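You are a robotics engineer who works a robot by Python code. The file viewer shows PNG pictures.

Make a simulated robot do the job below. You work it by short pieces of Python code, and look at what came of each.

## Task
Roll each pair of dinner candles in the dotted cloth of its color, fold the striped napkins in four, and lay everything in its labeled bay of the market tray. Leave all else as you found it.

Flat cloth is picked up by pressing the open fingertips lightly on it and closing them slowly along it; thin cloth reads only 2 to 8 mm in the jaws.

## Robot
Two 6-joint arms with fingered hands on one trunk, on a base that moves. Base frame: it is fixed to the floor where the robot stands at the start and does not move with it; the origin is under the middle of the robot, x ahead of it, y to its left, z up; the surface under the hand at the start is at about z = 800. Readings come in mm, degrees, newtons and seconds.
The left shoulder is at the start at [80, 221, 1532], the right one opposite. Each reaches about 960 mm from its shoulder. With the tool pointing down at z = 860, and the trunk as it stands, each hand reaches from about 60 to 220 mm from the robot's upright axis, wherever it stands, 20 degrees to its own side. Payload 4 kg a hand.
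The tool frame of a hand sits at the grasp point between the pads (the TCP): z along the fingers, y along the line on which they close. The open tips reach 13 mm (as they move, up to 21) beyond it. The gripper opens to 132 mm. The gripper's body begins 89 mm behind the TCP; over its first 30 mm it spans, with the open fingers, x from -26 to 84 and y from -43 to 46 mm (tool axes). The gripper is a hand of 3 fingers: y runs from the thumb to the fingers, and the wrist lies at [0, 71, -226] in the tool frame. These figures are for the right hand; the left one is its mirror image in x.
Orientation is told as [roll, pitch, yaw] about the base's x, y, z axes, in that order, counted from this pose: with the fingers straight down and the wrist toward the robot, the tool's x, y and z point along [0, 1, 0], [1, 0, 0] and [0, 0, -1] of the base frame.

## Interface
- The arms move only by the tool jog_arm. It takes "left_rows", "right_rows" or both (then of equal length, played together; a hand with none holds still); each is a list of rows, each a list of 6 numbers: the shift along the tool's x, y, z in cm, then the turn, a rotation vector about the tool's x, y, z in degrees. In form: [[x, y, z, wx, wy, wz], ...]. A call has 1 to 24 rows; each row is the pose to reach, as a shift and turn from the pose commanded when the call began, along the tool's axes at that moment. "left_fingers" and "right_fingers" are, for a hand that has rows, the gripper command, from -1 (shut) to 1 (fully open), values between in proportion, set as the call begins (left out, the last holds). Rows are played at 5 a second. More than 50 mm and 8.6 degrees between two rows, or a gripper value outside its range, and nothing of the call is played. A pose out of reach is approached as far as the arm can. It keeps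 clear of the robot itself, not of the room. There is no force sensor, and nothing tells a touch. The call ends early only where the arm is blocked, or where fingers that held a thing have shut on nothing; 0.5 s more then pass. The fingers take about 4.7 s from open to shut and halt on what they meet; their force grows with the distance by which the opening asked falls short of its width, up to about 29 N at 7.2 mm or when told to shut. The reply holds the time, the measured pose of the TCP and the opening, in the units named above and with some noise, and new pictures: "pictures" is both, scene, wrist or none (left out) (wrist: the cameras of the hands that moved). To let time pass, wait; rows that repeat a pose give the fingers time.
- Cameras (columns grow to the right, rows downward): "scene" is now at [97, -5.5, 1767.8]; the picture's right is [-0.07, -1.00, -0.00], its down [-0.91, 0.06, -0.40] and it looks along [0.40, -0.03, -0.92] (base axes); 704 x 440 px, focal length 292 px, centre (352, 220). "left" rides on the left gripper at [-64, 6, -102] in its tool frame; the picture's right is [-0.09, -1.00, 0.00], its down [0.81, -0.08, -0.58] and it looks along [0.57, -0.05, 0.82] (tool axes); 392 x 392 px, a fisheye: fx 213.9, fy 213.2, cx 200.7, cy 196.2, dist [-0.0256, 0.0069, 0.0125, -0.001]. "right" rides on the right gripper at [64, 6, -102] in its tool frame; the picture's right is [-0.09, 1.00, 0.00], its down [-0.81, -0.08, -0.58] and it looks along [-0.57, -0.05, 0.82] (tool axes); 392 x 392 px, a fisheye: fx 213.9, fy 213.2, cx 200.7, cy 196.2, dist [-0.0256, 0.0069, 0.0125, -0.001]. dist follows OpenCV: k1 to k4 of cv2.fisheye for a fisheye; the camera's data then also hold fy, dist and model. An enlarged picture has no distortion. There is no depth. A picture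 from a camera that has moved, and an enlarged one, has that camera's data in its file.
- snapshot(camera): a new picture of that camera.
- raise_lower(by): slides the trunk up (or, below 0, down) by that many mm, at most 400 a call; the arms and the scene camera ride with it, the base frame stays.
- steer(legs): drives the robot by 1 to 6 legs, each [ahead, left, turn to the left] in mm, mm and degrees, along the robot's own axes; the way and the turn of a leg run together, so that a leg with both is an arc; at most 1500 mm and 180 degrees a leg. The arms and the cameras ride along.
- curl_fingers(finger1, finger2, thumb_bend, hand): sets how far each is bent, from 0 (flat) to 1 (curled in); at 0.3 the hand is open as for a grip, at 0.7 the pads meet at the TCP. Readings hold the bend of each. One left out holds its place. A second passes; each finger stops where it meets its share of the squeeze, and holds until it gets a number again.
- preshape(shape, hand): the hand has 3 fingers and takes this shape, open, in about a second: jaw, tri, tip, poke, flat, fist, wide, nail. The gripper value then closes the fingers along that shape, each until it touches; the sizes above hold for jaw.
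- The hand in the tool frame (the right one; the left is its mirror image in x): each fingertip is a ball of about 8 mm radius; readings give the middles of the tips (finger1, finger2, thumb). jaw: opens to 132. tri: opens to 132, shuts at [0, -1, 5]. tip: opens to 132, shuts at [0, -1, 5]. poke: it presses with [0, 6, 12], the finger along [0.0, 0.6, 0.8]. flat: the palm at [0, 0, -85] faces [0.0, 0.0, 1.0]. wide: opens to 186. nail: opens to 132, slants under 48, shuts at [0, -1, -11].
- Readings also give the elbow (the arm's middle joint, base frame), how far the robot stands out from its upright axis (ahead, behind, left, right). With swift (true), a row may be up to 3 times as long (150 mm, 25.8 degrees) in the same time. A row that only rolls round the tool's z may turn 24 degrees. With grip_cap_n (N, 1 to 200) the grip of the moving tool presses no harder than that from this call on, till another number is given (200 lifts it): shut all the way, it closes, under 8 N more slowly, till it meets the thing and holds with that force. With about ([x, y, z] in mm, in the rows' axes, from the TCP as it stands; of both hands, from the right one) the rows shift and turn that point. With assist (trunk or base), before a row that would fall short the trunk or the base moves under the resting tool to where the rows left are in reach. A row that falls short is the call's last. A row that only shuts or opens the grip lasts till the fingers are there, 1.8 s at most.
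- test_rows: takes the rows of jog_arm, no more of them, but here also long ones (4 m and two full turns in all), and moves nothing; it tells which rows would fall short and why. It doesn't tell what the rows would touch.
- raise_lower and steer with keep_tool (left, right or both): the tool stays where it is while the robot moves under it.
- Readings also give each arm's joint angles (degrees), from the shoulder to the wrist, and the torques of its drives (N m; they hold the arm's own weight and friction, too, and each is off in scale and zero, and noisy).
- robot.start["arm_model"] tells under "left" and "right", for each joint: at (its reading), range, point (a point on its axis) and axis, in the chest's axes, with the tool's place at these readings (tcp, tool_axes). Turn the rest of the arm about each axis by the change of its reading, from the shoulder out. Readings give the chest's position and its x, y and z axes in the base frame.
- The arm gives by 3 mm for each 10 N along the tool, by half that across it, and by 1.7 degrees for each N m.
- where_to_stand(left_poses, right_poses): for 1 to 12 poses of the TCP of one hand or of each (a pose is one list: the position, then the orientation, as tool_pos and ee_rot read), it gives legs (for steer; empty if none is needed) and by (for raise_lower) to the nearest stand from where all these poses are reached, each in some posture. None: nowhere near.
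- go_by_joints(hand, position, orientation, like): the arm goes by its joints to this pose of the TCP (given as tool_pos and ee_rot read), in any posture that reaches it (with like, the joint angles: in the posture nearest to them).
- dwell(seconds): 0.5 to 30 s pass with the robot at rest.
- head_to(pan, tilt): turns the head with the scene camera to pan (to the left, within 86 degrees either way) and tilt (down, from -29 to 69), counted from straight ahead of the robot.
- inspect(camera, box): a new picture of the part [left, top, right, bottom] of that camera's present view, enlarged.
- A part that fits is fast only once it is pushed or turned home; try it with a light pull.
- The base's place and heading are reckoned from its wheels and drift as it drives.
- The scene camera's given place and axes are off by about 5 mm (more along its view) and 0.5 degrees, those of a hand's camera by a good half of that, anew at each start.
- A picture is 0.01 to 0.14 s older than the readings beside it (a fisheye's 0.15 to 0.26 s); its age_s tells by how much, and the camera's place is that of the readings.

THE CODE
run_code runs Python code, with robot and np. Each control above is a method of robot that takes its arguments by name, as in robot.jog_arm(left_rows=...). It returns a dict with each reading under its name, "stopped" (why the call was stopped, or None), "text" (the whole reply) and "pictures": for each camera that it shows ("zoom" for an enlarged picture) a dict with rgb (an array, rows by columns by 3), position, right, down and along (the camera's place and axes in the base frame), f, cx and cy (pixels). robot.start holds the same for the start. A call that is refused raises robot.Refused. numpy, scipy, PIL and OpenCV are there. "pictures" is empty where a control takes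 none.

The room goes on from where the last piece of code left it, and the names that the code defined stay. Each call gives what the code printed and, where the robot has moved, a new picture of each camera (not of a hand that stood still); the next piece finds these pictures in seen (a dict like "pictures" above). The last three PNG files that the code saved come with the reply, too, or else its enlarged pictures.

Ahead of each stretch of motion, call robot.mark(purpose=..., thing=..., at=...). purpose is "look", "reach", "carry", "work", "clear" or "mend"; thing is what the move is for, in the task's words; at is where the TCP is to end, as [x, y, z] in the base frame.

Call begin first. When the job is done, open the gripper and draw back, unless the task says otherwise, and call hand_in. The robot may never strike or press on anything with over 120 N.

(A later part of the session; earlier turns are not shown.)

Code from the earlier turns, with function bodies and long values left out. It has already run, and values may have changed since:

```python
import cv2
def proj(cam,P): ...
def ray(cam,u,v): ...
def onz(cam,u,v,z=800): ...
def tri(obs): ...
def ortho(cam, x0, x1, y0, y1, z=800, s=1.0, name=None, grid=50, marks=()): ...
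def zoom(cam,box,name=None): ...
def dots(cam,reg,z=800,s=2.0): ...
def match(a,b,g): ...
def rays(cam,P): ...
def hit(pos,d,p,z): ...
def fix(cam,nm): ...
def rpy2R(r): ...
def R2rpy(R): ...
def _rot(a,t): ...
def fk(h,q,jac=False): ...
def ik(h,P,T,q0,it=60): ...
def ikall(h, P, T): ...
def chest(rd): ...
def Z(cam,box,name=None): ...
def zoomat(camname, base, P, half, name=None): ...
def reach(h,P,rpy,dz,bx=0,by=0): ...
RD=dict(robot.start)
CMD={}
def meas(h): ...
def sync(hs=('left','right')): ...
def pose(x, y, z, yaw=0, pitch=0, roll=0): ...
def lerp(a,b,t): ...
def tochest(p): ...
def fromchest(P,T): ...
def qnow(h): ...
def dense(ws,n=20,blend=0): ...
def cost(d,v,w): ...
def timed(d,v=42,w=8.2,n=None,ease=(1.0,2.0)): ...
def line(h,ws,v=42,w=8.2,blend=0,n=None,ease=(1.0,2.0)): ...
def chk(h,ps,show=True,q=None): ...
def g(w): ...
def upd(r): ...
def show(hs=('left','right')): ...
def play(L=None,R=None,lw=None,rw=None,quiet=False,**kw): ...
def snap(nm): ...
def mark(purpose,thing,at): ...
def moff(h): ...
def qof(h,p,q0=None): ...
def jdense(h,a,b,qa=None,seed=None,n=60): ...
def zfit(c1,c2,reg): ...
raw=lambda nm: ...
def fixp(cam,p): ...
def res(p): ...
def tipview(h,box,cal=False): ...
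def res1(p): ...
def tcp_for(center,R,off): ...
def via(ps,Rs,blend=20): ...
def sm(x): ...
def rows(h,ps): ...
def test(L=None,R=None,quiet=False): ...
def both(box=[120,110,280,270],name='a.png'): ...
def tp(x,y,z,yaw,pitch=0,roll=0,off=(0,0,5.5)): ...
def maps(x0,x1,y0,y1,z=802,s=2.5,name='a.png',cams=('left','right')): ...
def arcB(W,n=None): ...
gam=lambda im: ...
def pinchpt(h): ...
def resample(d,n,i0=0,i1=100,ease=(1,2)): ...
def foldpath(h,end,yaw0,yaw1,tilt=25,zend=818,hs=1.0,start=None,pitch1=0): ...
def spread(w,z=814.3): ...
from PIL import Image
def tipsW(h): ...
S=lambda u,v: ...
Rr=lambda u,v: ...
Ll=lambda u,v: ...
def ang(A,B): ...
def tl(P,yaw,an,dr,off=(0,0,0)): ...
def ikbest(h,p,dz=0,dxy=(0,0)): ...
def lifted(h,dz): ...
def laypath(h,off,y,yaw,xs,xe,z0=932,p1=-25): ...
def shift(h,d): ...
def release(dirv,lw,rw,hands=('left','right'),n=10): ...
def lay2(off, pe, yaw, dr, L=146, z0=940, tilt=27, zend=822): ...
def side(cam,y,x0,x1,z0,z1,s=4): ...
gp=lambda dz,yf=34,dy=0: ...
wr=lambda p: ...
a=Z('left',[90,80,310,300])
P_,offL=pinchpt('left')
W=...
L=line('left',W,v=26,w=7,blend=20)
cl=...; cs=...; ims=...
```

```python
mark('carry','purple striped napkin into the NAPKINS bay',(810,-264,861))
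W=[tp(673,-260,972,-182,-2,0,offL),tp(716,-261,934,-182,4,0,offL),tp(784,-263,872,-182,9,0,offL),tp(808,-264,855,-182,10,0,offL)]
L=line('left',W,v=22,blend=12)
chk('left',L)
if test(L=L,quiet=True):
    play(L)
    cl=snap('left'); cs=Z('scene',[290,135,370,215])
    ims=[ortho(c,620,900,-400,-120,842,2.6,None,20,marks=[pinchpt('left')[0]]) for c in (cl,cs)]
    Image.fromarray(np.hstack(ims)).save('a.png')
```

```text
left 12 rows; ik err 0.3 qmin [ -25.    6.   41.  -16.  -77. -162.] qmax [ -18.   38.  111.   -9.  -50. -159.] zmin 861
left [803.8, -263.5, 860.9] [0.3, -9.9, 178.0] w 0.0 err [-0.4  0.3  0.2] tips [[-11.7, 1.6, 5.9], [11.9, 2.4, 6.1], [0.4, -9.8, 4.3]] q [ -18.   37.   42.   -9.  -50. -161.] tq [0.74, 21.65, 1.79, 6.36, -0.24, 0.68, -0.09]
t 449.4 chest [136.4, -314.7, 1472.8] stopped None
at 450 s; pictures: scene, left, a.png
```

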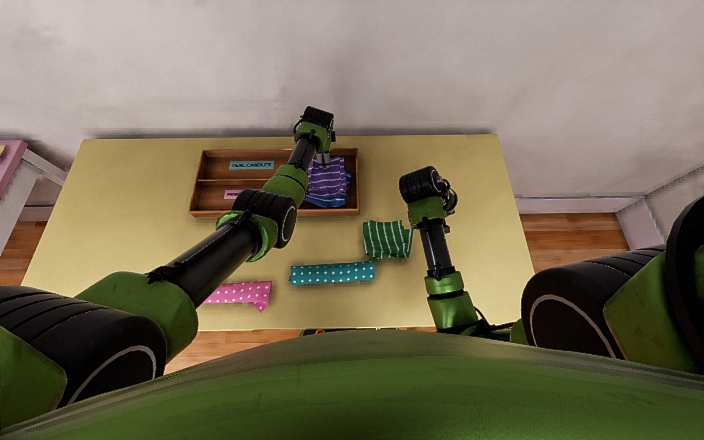

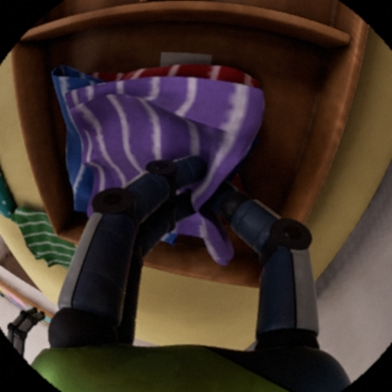

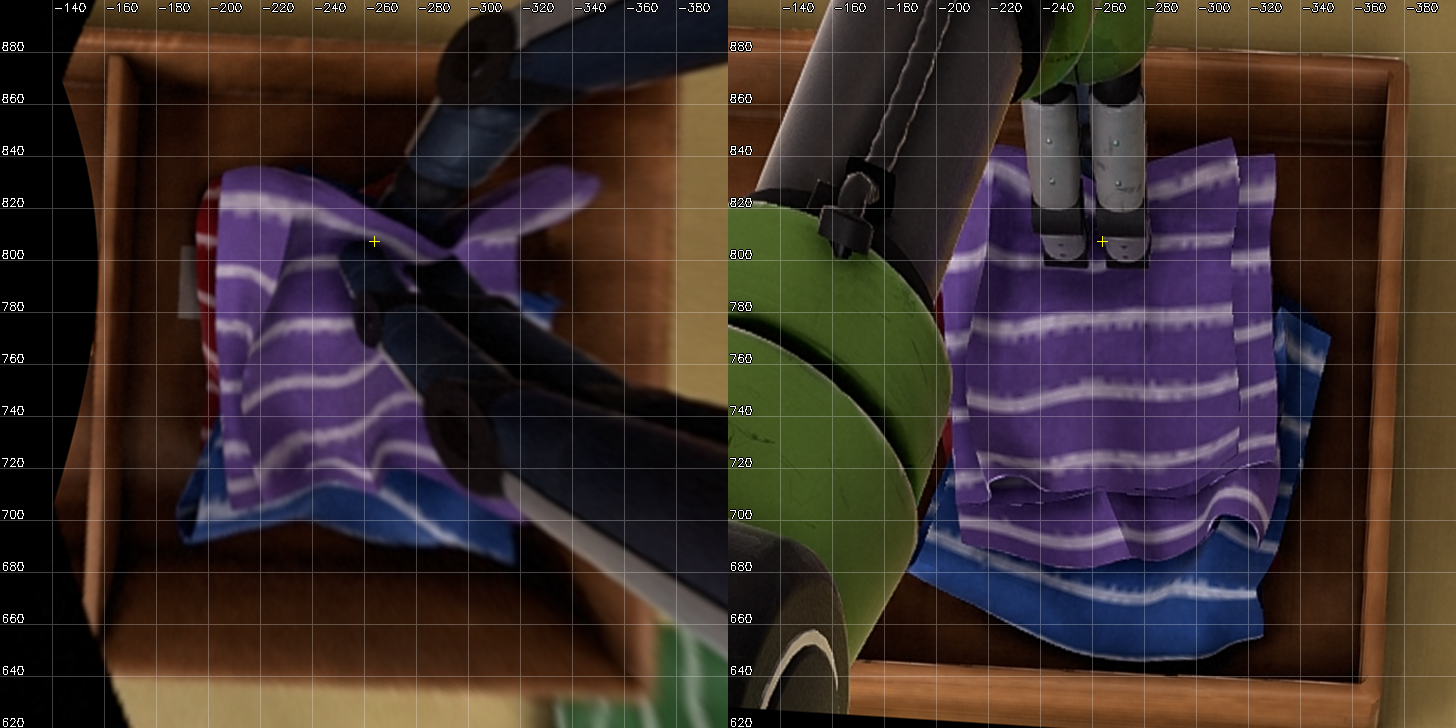

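```python
cr=snap('right'); cs=Z('scene',[350,210,425,272]); cl=snap('left')
ims=[ortho(c,420,660,-580,-340,808,3.0,None,20) for c in (cr,cs)]
Image.fromarray(np.hstack(ims)).save('a.png')
a=Z('right',[200,40,380,220]); Image.fromarray(a['rgb']).resize((900,900),Image.LANCZOS).save('b.png')
print(cr['position'],cs['position'])
```

```text
[ 481.73 -562.39 1025.36] [ 224.46 -318.93 1702.22]
at 450 s; pictures: a.png, b.png
```

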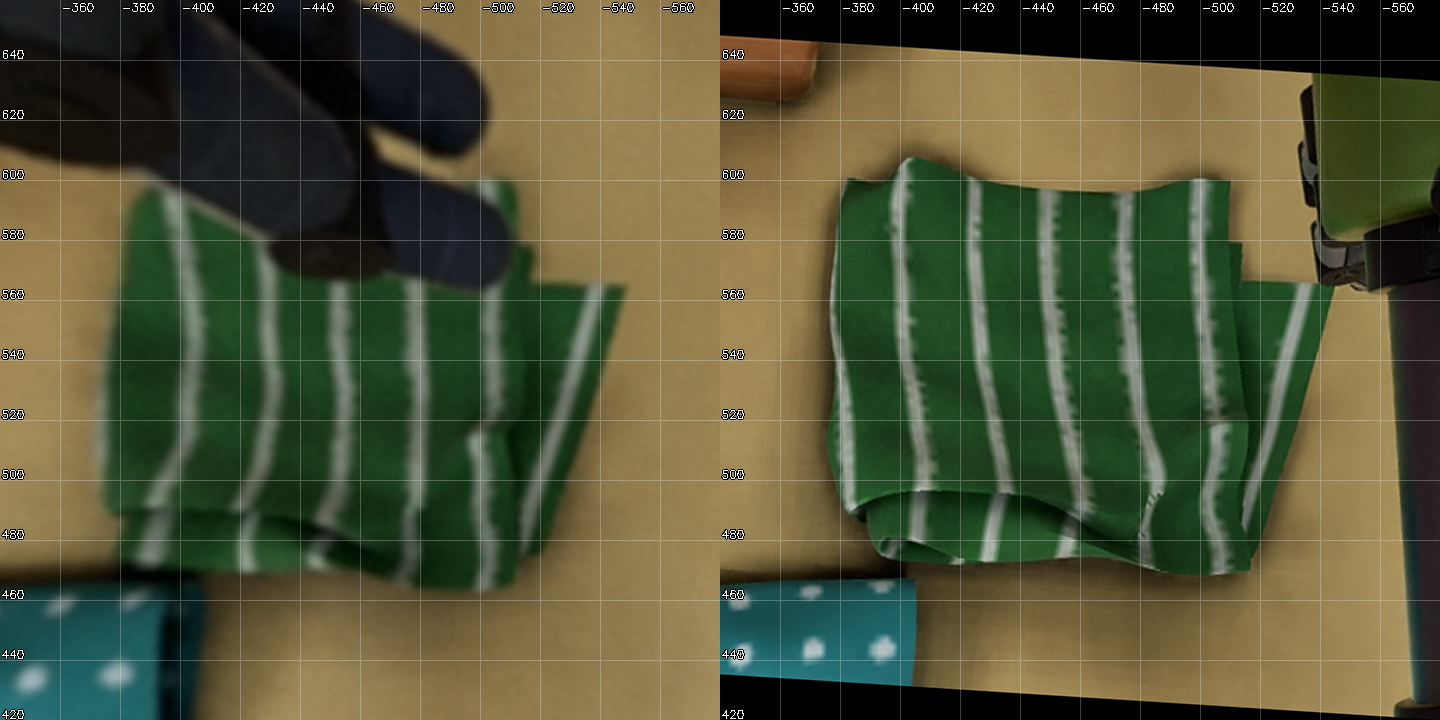

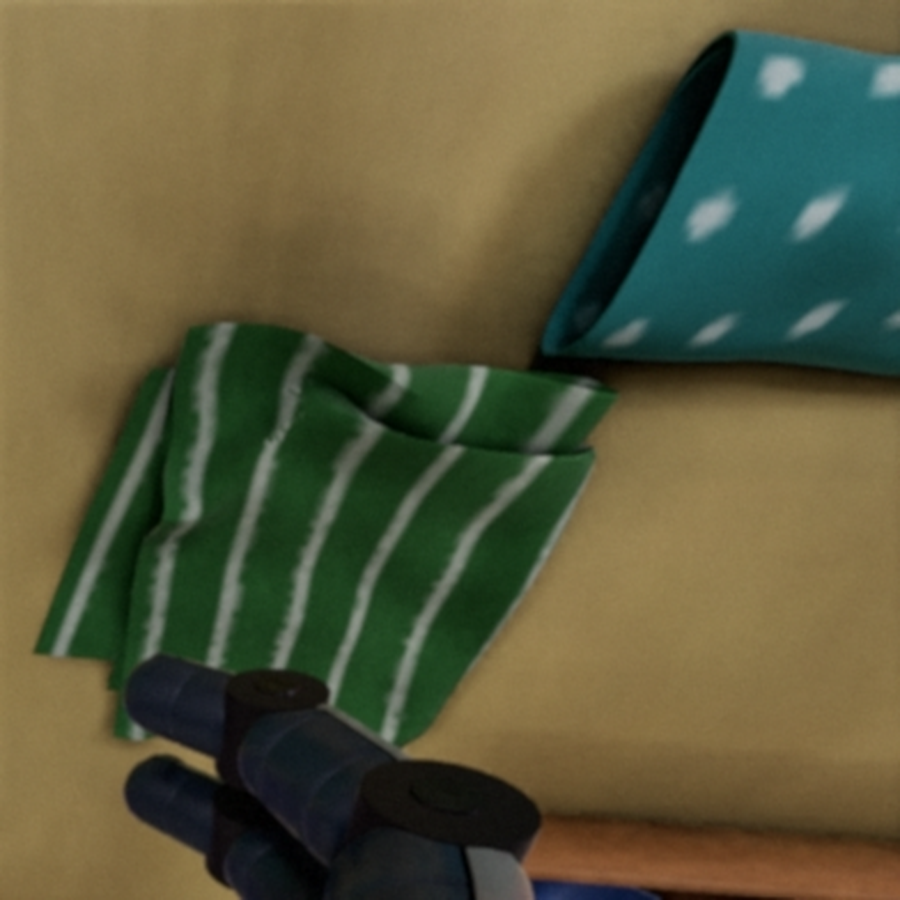

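```python
mark('clear','purple striped napkin',(780,-230,940))
W=[tp(814,-264,858,-182,9,0,offL),tp(822,-264,868,-182,6,0,offL),tp(823,-264,897,-182,2,0,offL),tp(780,-230,940,-177,-3,0,offL)]
L=[shift('left',[0.5,0,-3]),shift('left',[1.5,0,-3])]+line('left',W,v=15,blend=8)
chk('left',L)
if test(L=L,quiet=True): play(L,lw=44)
cl=snap('left'); cs=Z('scene',[290,135,370,215])
ims=[ortho(c,620,900,-400,-120,835,2.6,None,20,marks=[pinchpt('left')[0]]) for c in (cl,cs)]
Image.fromarray(np.hstack(ims)).save('a.png'); print(cl['position'])
```

```text
left 12 rows; ik err 0.3 qmin [ -18.   19.   40.  -15.  -62. -161.] qmax [ -17.   38.   83.   -9.  -49. -158.] zmin 858
left [774.4, -230.0, 944.8] [0.4, 2.9, -177.2] w 44.9 err [-0.7  0.2  0.1] tips [[-11.8, 30.3, 5.3], [12.2, 30.1, 4.5], [-0.5, -30.4, 4.6]] q [ -17.   19.   84.  -14.  -62. -159.] tq [0.7, 15.54, 1.19, 6.93, -0.28, 0.49, -0.05]
t 452.4 chest [136.0, -314.6, 1472.7] stopped None
[ 762.77 -162.79 1043.95]
at 452 s; pictures: scene, left, a.png
```

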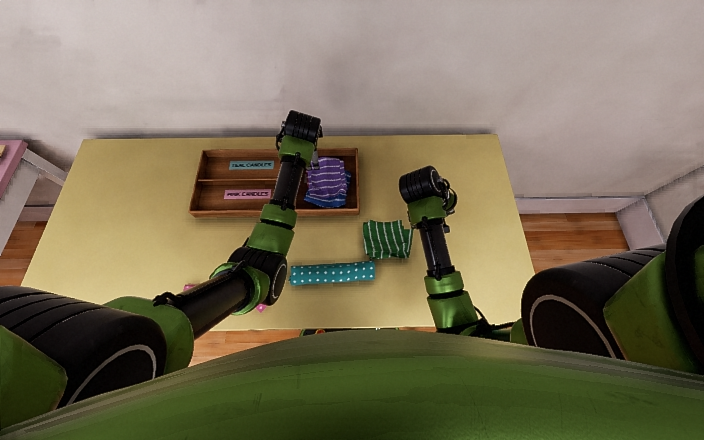

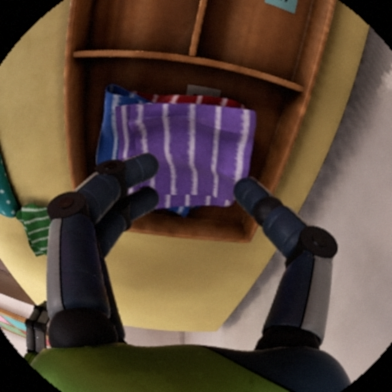

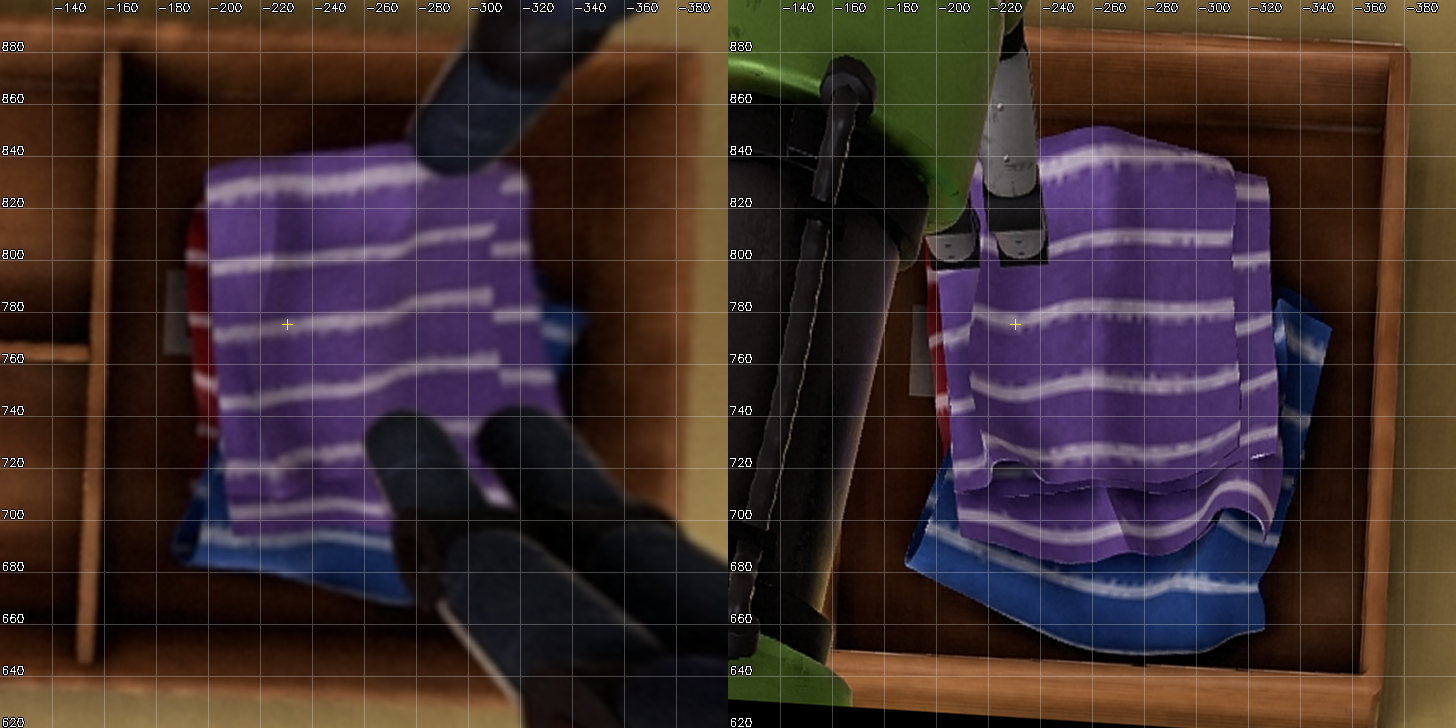

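```python
mark('reach','green striped napkin',(538,-390,816))
L=line('left',[pose(640,-130,945,-172,-2),pose(455,-135,925,-172,0)],v=44,w=8,blend=50)
TP_=np.array([538,-424,813.8])
gq=lambda dz,yt=34,dy=0: tp(TP_[0],TP_[1]+dy,TP_[2]+dz,90,-2,-4.5,(0,-yt,4.3))
R=[CMD['right']]*4+line('right',[gq(60,dy=-25),gq(22)],v=30,blend=30)
R+=[gq(11),gq(4),gq(0)]
chk('left',L); chk('right',R)
n=max(len(L),len(R)); Lp=L+[L[-1]]*(n-len(L))
print('wrist distance',min(np.linalg.norm(wr(a)-wr(b)) for a,b in zip(Lp,R)).round())
if test(L,R,quiet=True):
    play(L,R,lw=74)
    print(tipsW('right'))
    a=Z('right',[90,80,310,300]); Image.fromarray(a['rgb']).resize((900,900),Image.LANCZOS).save('b.png')
```

```text
left 10 rows; ik err 0.2 qmin [ -18.  -31.   87.  -18.  -68. -162.] qmax [ -10.   16.  131.  -12.  -63. -153.] zmin 925
right 16 rows; ik err 0.2 qmin [ -36.   -9.   84.  -43. -115. -100.] qmax [  -7.    2.  114.  -38. -102.  -58.] zmin 815
wrist distance 233.0
left [454.8, -134.5, 925.0] [0.1, 0.2, -172.1] w 72.7 err [-0.2  0.5  0. ] tips [[-12.0, 44.3, 4.9], [11.5, 44.0, 5.0], [0.0, -46.0, 4.0]] q [ -18.  -31.  131.  -18.  -63. -152.] tq [0.59, -0.5, 0.48, 7.16, -0.27, 0.68, 0.03]
right [538.0, -388.6, 817.1] [-1.8, 4.3, 90.1] w 52.1 err [0.2 1.2 1.7] tips [[11.1, 32.7, 4.0], [-11.7, 33.5, 5.3], [-0.1, -35.0, 4.2]] q [ -36.    2.   84.  -38. -110.  -59.] tq [0.87, 8.06, -0.3, 3.82, -0.36, -0.27, 0.15]
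t 456.8 chest [133.8, -313.4, 1472.8] stopped None
[[ 527.  -356.3  810.3]
 [ 549.8 -355.5  809.7]
 [ 538.3 -423.8  815.5]]
at 457 s; pictures: scene, right, left, b.png
```

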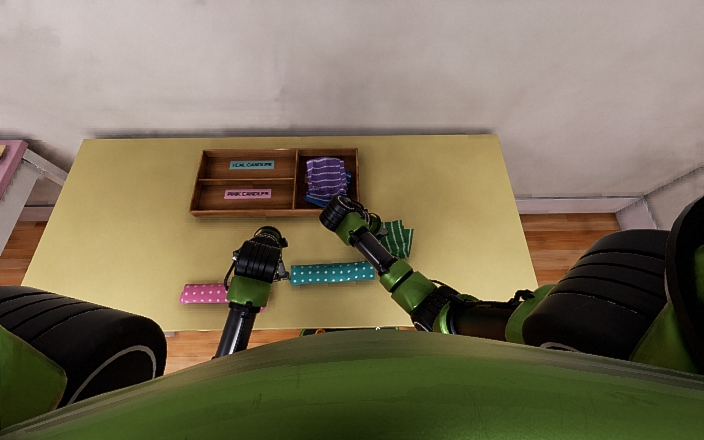

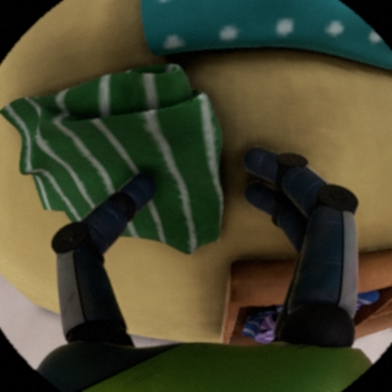

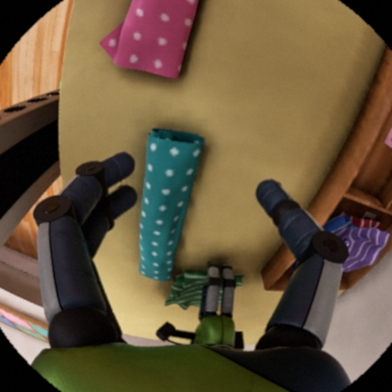

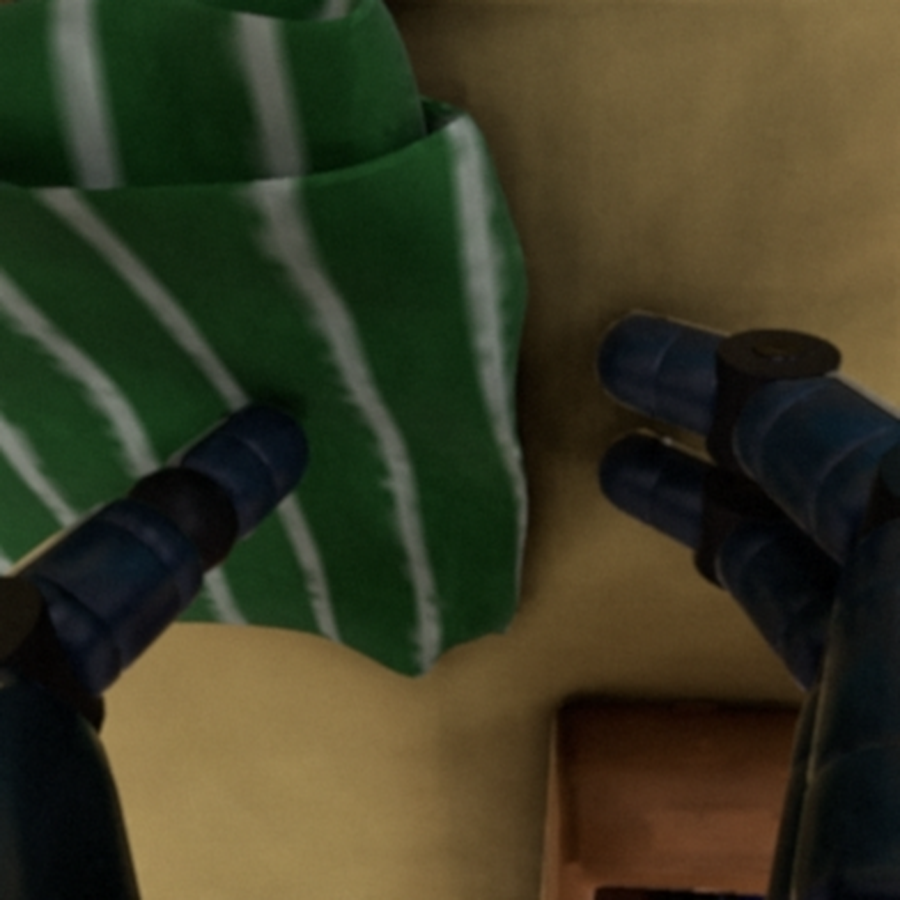

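```python
mark('reach','green striped napkin',(538,-413,817))
R=[gq(-1.2*min(1,i/4),yt=y) for i,y in enumerate(np.linspace(32,10,9))]
play(R=R,rw=0,grip_cap_n=15)
print(tipsW('right'),RD['right_bend'])
a=Z('right',[90,80,310,300]); Image.fromarray(a['rgb']).resize((900,900),Image.LANCZOS).save('b.png')
```

```text
right [537.8, -412.9, 816.2] [-1.9, 4.6, 90.1] w 1.4 err [-0.   0.8  0.1] tips [[11.3, 15.1, 4.7], [-11.8, 10.3, 5.5], [-0.5, -6.8, 4.2]] q [ -33.    0.   86.  -39. -108.  -61.] tq [0.74, 8.91, -0.21, 4.49, -0.75, -0.74, 0.0]
t 459.3 chest [134.3, -313.5, 1472.8] stopped None
[[ 526.6 -398.3  809.9]
 [ 549.8 -403.   810.3]
 [ 538.5 -420.   812.6]] [0.66, 0.69, 0.7]
at 460 s; pictures: scene, right, b.png
```

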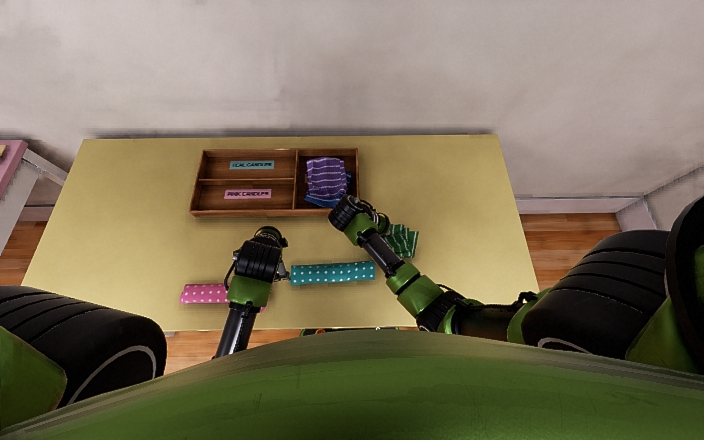

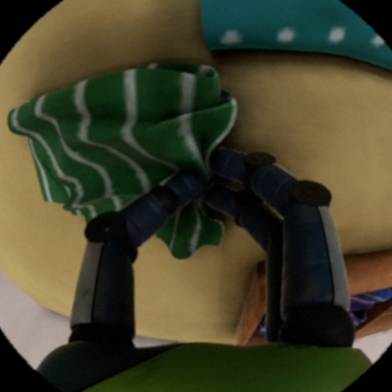

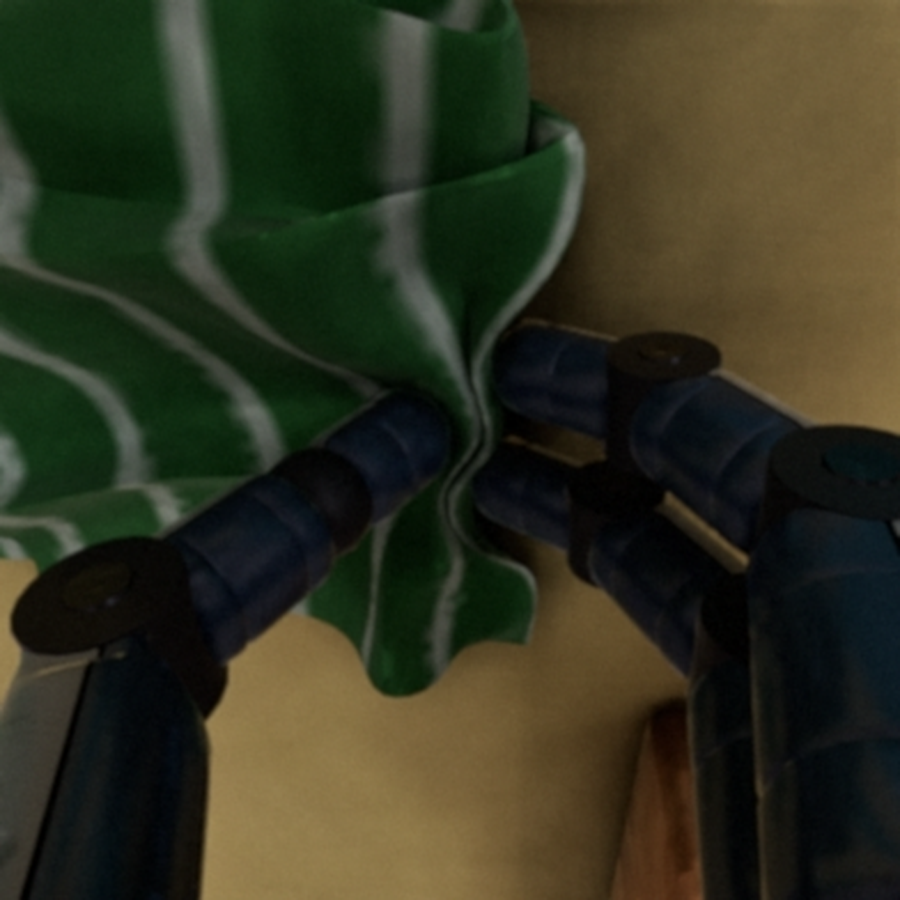

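```python
P_,offR=pinchpt('right'); print(P_,offR)
mark('carry','green striped napkin into the NAPKINS bay',(835,-268,1020))
W=[tp(540,-421,845,91,-3,-2,offR),tp(548,-445,910,96,-6,2,offR),tp(575,-445,992,118,-6,3,offR),tp(710,-350,1018,157,-4,1,offR),tp(835,-268,1015,178,-4,0,offR)]
R=line('right',W,v=30,w=7,blend=25)
chk('right',R)
if test(R=R,quiet=True):
    play(R=R)
    cl=snap('right'); cs=Z('scene',[290,115,390,215])
    ims=[ortho(c,620,960,-420,-120,z,2.3,None,20,marks=[pinchpt('right')[0]]) for c,z in ((cl,960),(cs,960))]
    Image.fromarray(np.hstack(ims)).save('a.png')
```

```text
[ 538.02 -411.14  810.89] [0.   2.95 5.  ]
right 19 rows; ik err 0.1 qmin [ -32.   -6.   66.  -42. -110. -149.] qmax [-24.  37. 120. -21. -65. -64.] zmin 830
right [837.9, -267.2, 1019.4] [-0.2, 4.2, 177.9] w 0.0 err [ 0.3  0.9 -0.8] tips [[12.0, 5.2, 6.3], [-12.8, 6.4, 5.4], [-0.1, -5.4, 3.5]] q [ -26.   37.   67.  -22.  -65. -149.] tq [1.12, 21.4, -0.16, 5.77, -0.35, 0.46, -0.02]
t 464.7 chest [135.7, -313.0, 1472.7] stopped None
at 465 s; pictures: scene, right, a.png
```

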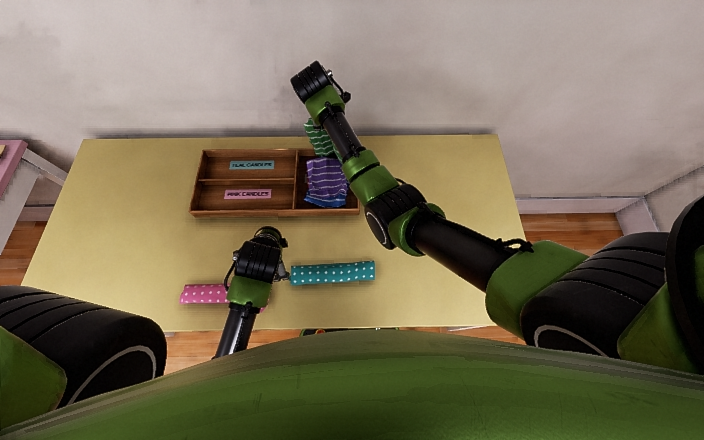

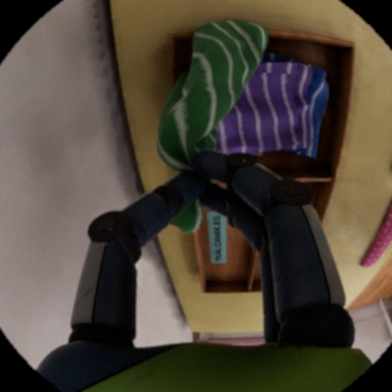

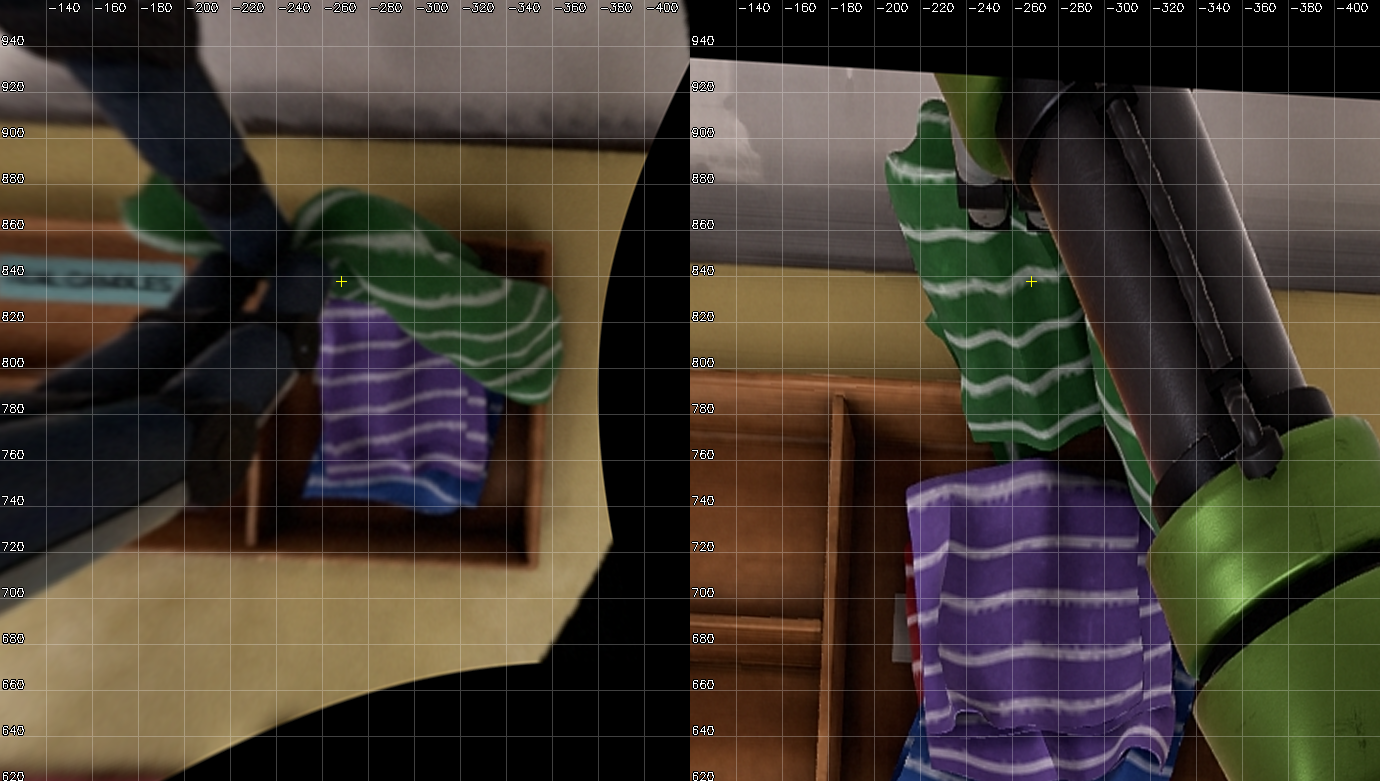

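```python
a=Z('right',[130,5,310,245]); Image.fromarray(a['rgb']).resize((1000,1000),Image.LANCZOS).save('a.png')
b=Z('scene',[285,105,375,185]); Image.fromarray(b['rgb']).resize((1408,880),Image.LANCZOS).save('b.png')
c=snap('left'); print(proj(c,[[838,-268,1015],[838,-268,900],[790,-350,860]]))
Image.fromarray(c['rgb']).resize((1000,1000),Image.LANCZOS).save('c.png')
```

```text
[[409.97 335.01]
 [382.99 281.64]
 [335.13 290.68]]
at 465 s; pictures: a.png, b.png, c.png
```

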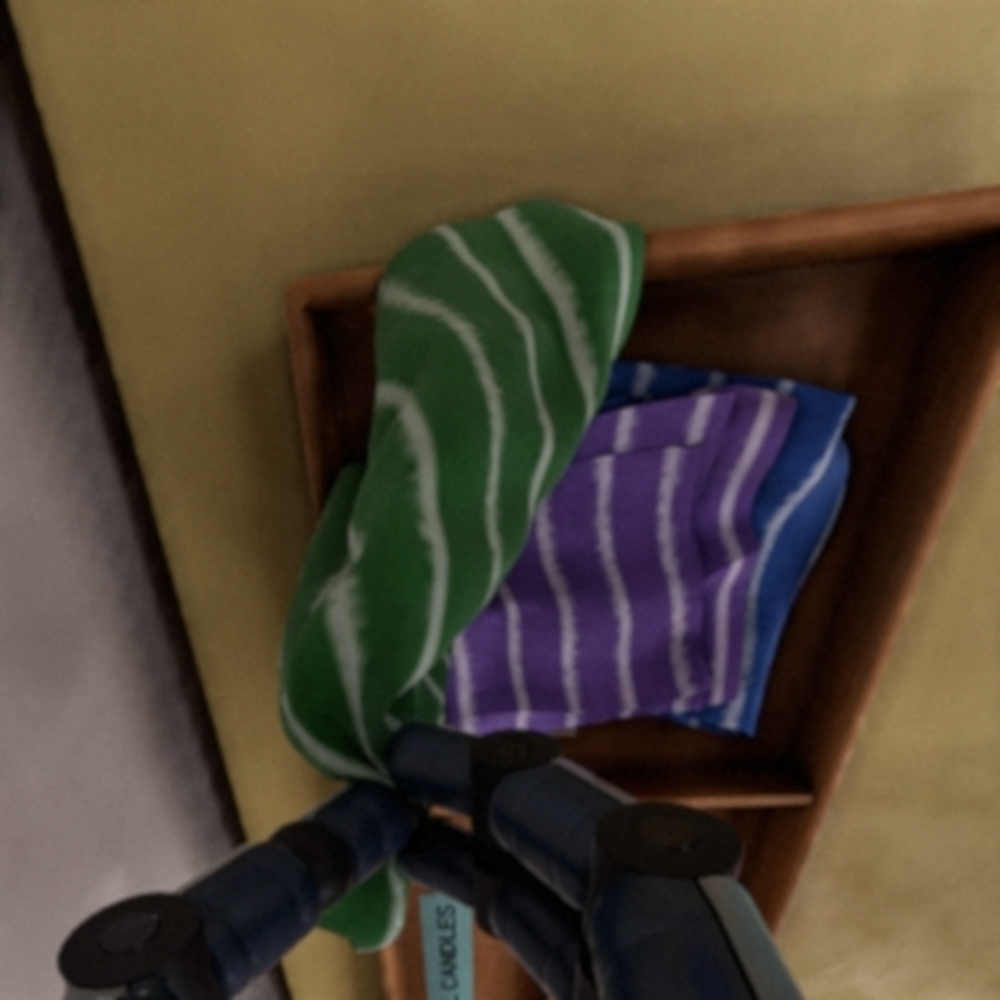

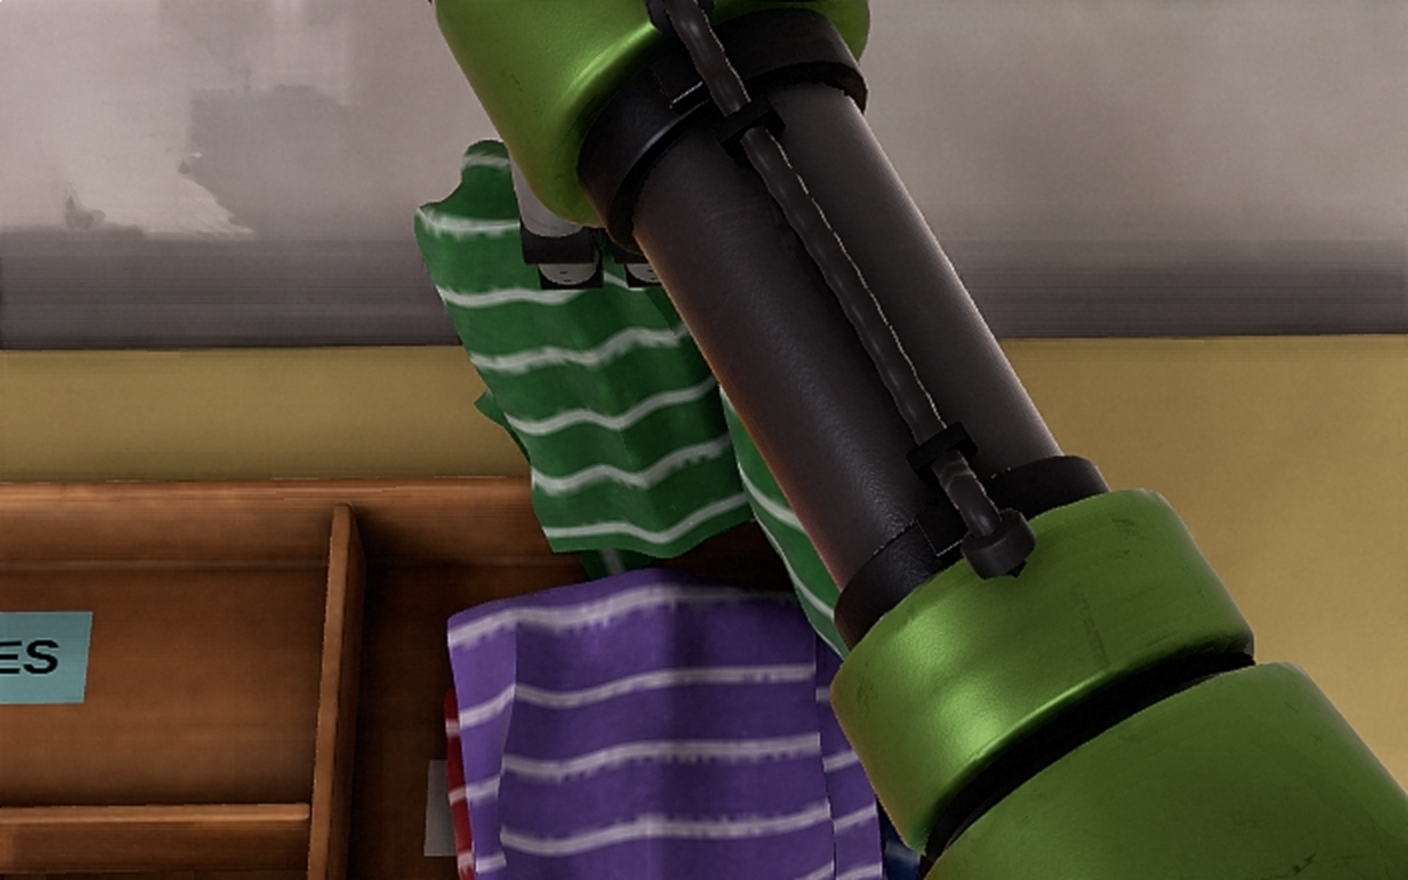

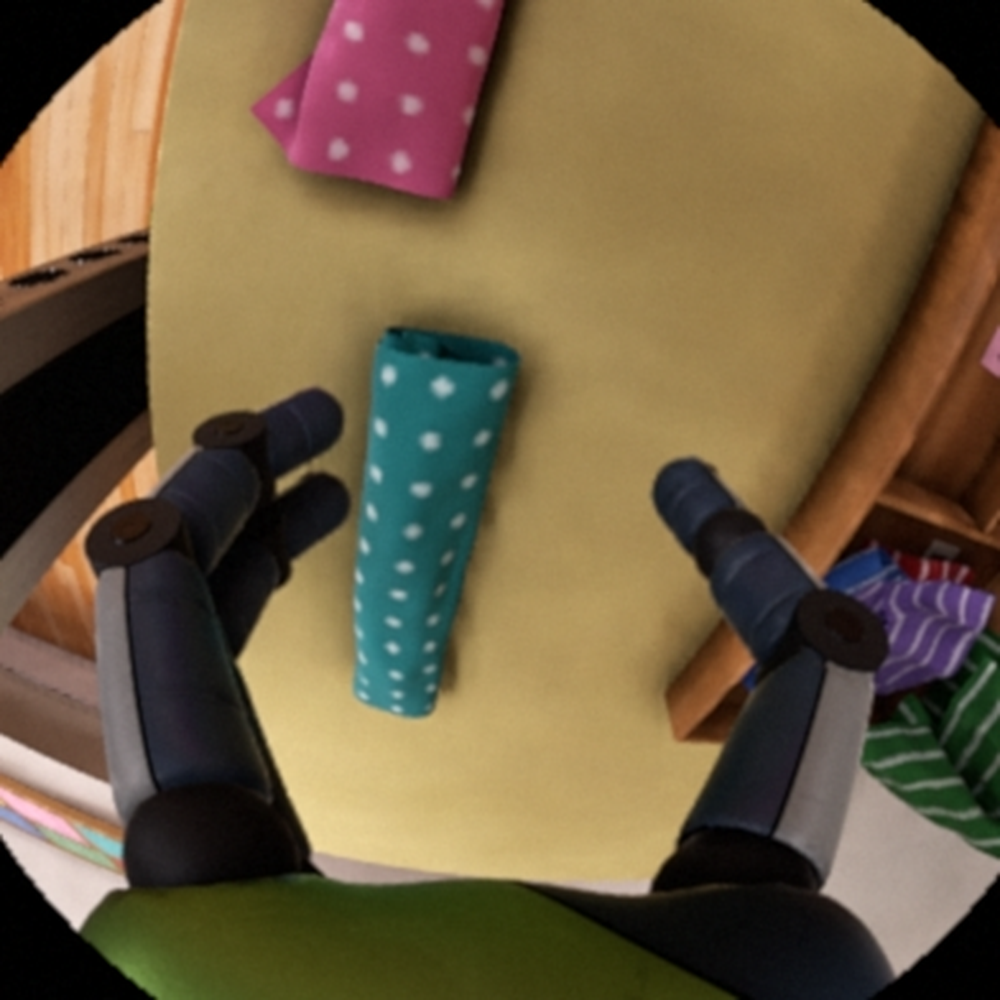

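```python
c=Z('left',[322,235,392,345]); Image.fromarray(c['rgb']).resize((900,900),Image.LANCZOS).save('c.png')
c0=snap('left')
def front(cam,x,y0,y1,z0,z1,s=4):
    H=int((z1-z0)*s); W=int((y1-y0)*s)
    Y=y1-np.arange(W)/s; Zz=z1-np.arange(H)/s
    P=np.stack(np.broadcast_arrays(np.full((H,W),x),Y[None,:],Zz[:,None]),-1)
    uv=proj(cam,P).astype(np.float32)
    im=cv2.remap(np.ascontiguousarray(cam['rgb']),uv[...,0],uv[...,1],cv2.INTER_CUBIC)
    for z in range(int(np.ceil(z0/20)*20),z1,20):
        r=int((z1-z)*s); cv2.line(im,(0,r),(12,r),(255,255,255),1); cv2.putText(im,str(z),(14,r+4),0,.4,(255,255,255),1)
    for y in range(int(np.ceil(y0/20)*20),y1,20):
        cc=int((y1-y)*s); cv2.line(im,(cc,0),(cc,12),(255,255,255),1); cv2.putText(im,str(y),(cc-10,24),0,.4,(255,255,255),1)
    return im
b=Z('scene',[285,105,375,185])
Image.fromarray(np.hstack([front(c0,840,-440,-200,820,1040,3),front(b,840,-440,-200,820,1040,3)])).save('a.png')
```

```text
at 465 s; pictures: c.png, a.png
```

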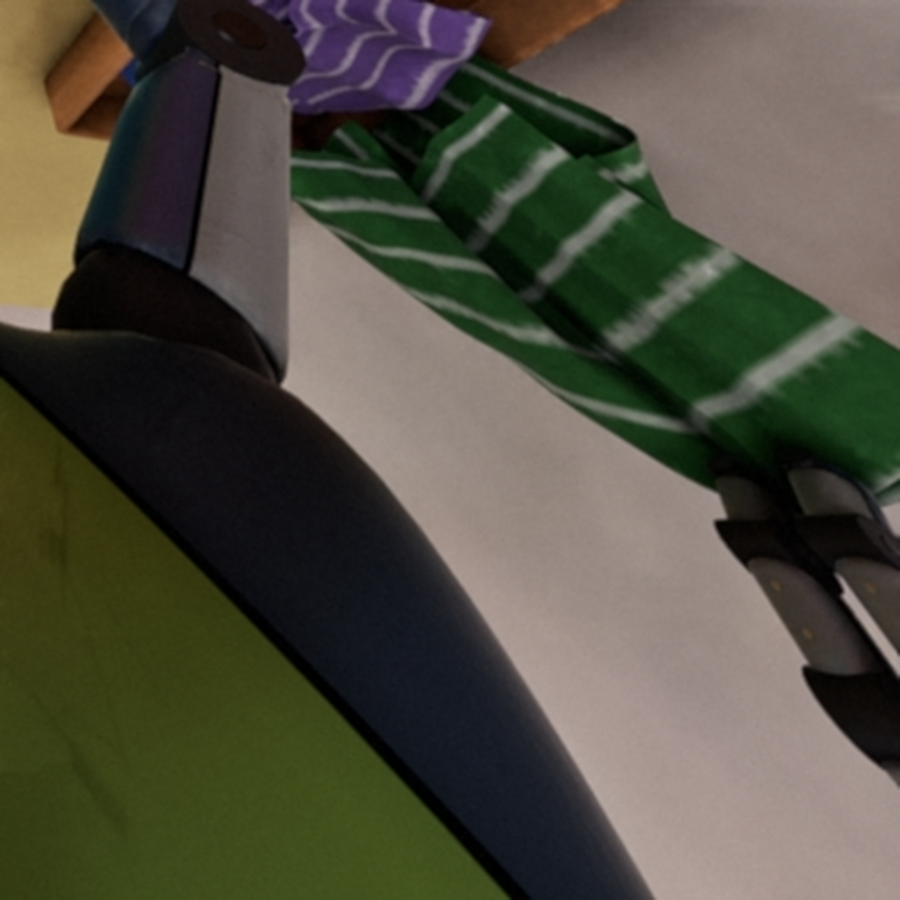

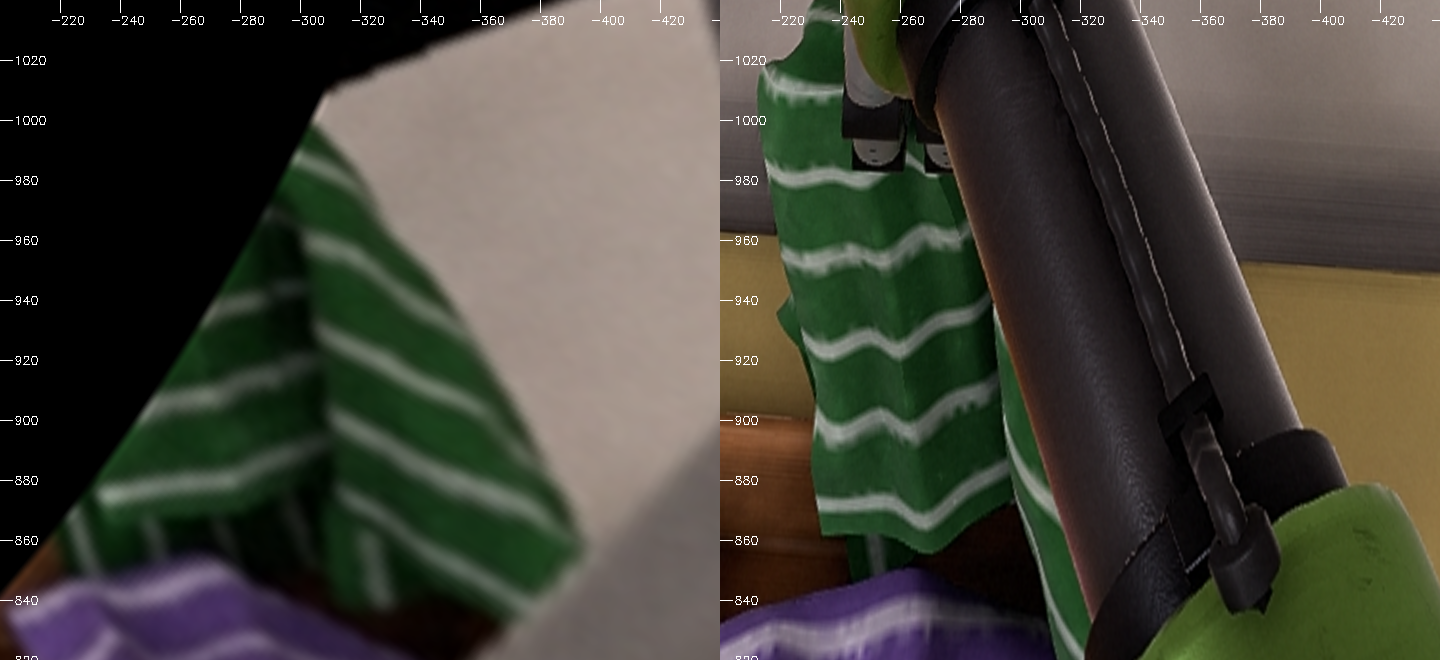

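```python
import types
fs=[(k,v.__code__.co_filename,v.__code__.co_firstlineno) for k,v in list(globals().items()) if isinstance(v,types.FunctionType) and not k.startswith('_')]
print(fs)
```

```text
at 465 s; pictures: none, as the robot has not moved
```

```python
import linecache
mark('mend','green striped napkin',(838,-268,1125))
r=robot.raise_lower(by=108); upd(r); sync(); show()
c0=snap('left'); b=Z('scene',[275,95,395,215])
Image.fromarray(np.hstack([front(c0,840,-440,-160,820,1150,2.5),front(b,840,-440,-160,820,1150,2.5)])).save('a.png')
a=Z('right',[100,5,330,245]); Image.fromarray(a['rgb']).resize((1000,1000),Image.LANCZOS).save('b.png')
```

```text
left [456.0, -134.7, 1032.1] [0.1, 0.2, -172.1] w 72.7 err [0. 0. 0.] tips [[-12.0, 44.3, 4.9], [11.5, 44.0, 5.0], [0.0, -46.0, 4.0]] q [ -18.  -31.  131.  -18.  -63. -152.] tq [0.63, -1.6, 1.34, 7.95, -0.21, 0.48, -0.13]
right [838.2, -267.7, 1127.2] [-0.1, 4.0, 177.9] w 0.0 err [0. 0. 0.] tips [[12.0, 5.2, 6.3], [-12.8, 6.4, 5.4], [-0.1, -5.4, 3.5]] q [ -26.   37.   67.  -22.  -65. -149.] tq [0.63, 21.82, -0.19, 5.78, -0.41, 0.46, 0.0]
t 466.7 chest [136.0, -312.9, 1580.2] stopped None
at 468 s; pictures: scene, right, left, a.png, b.png
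```

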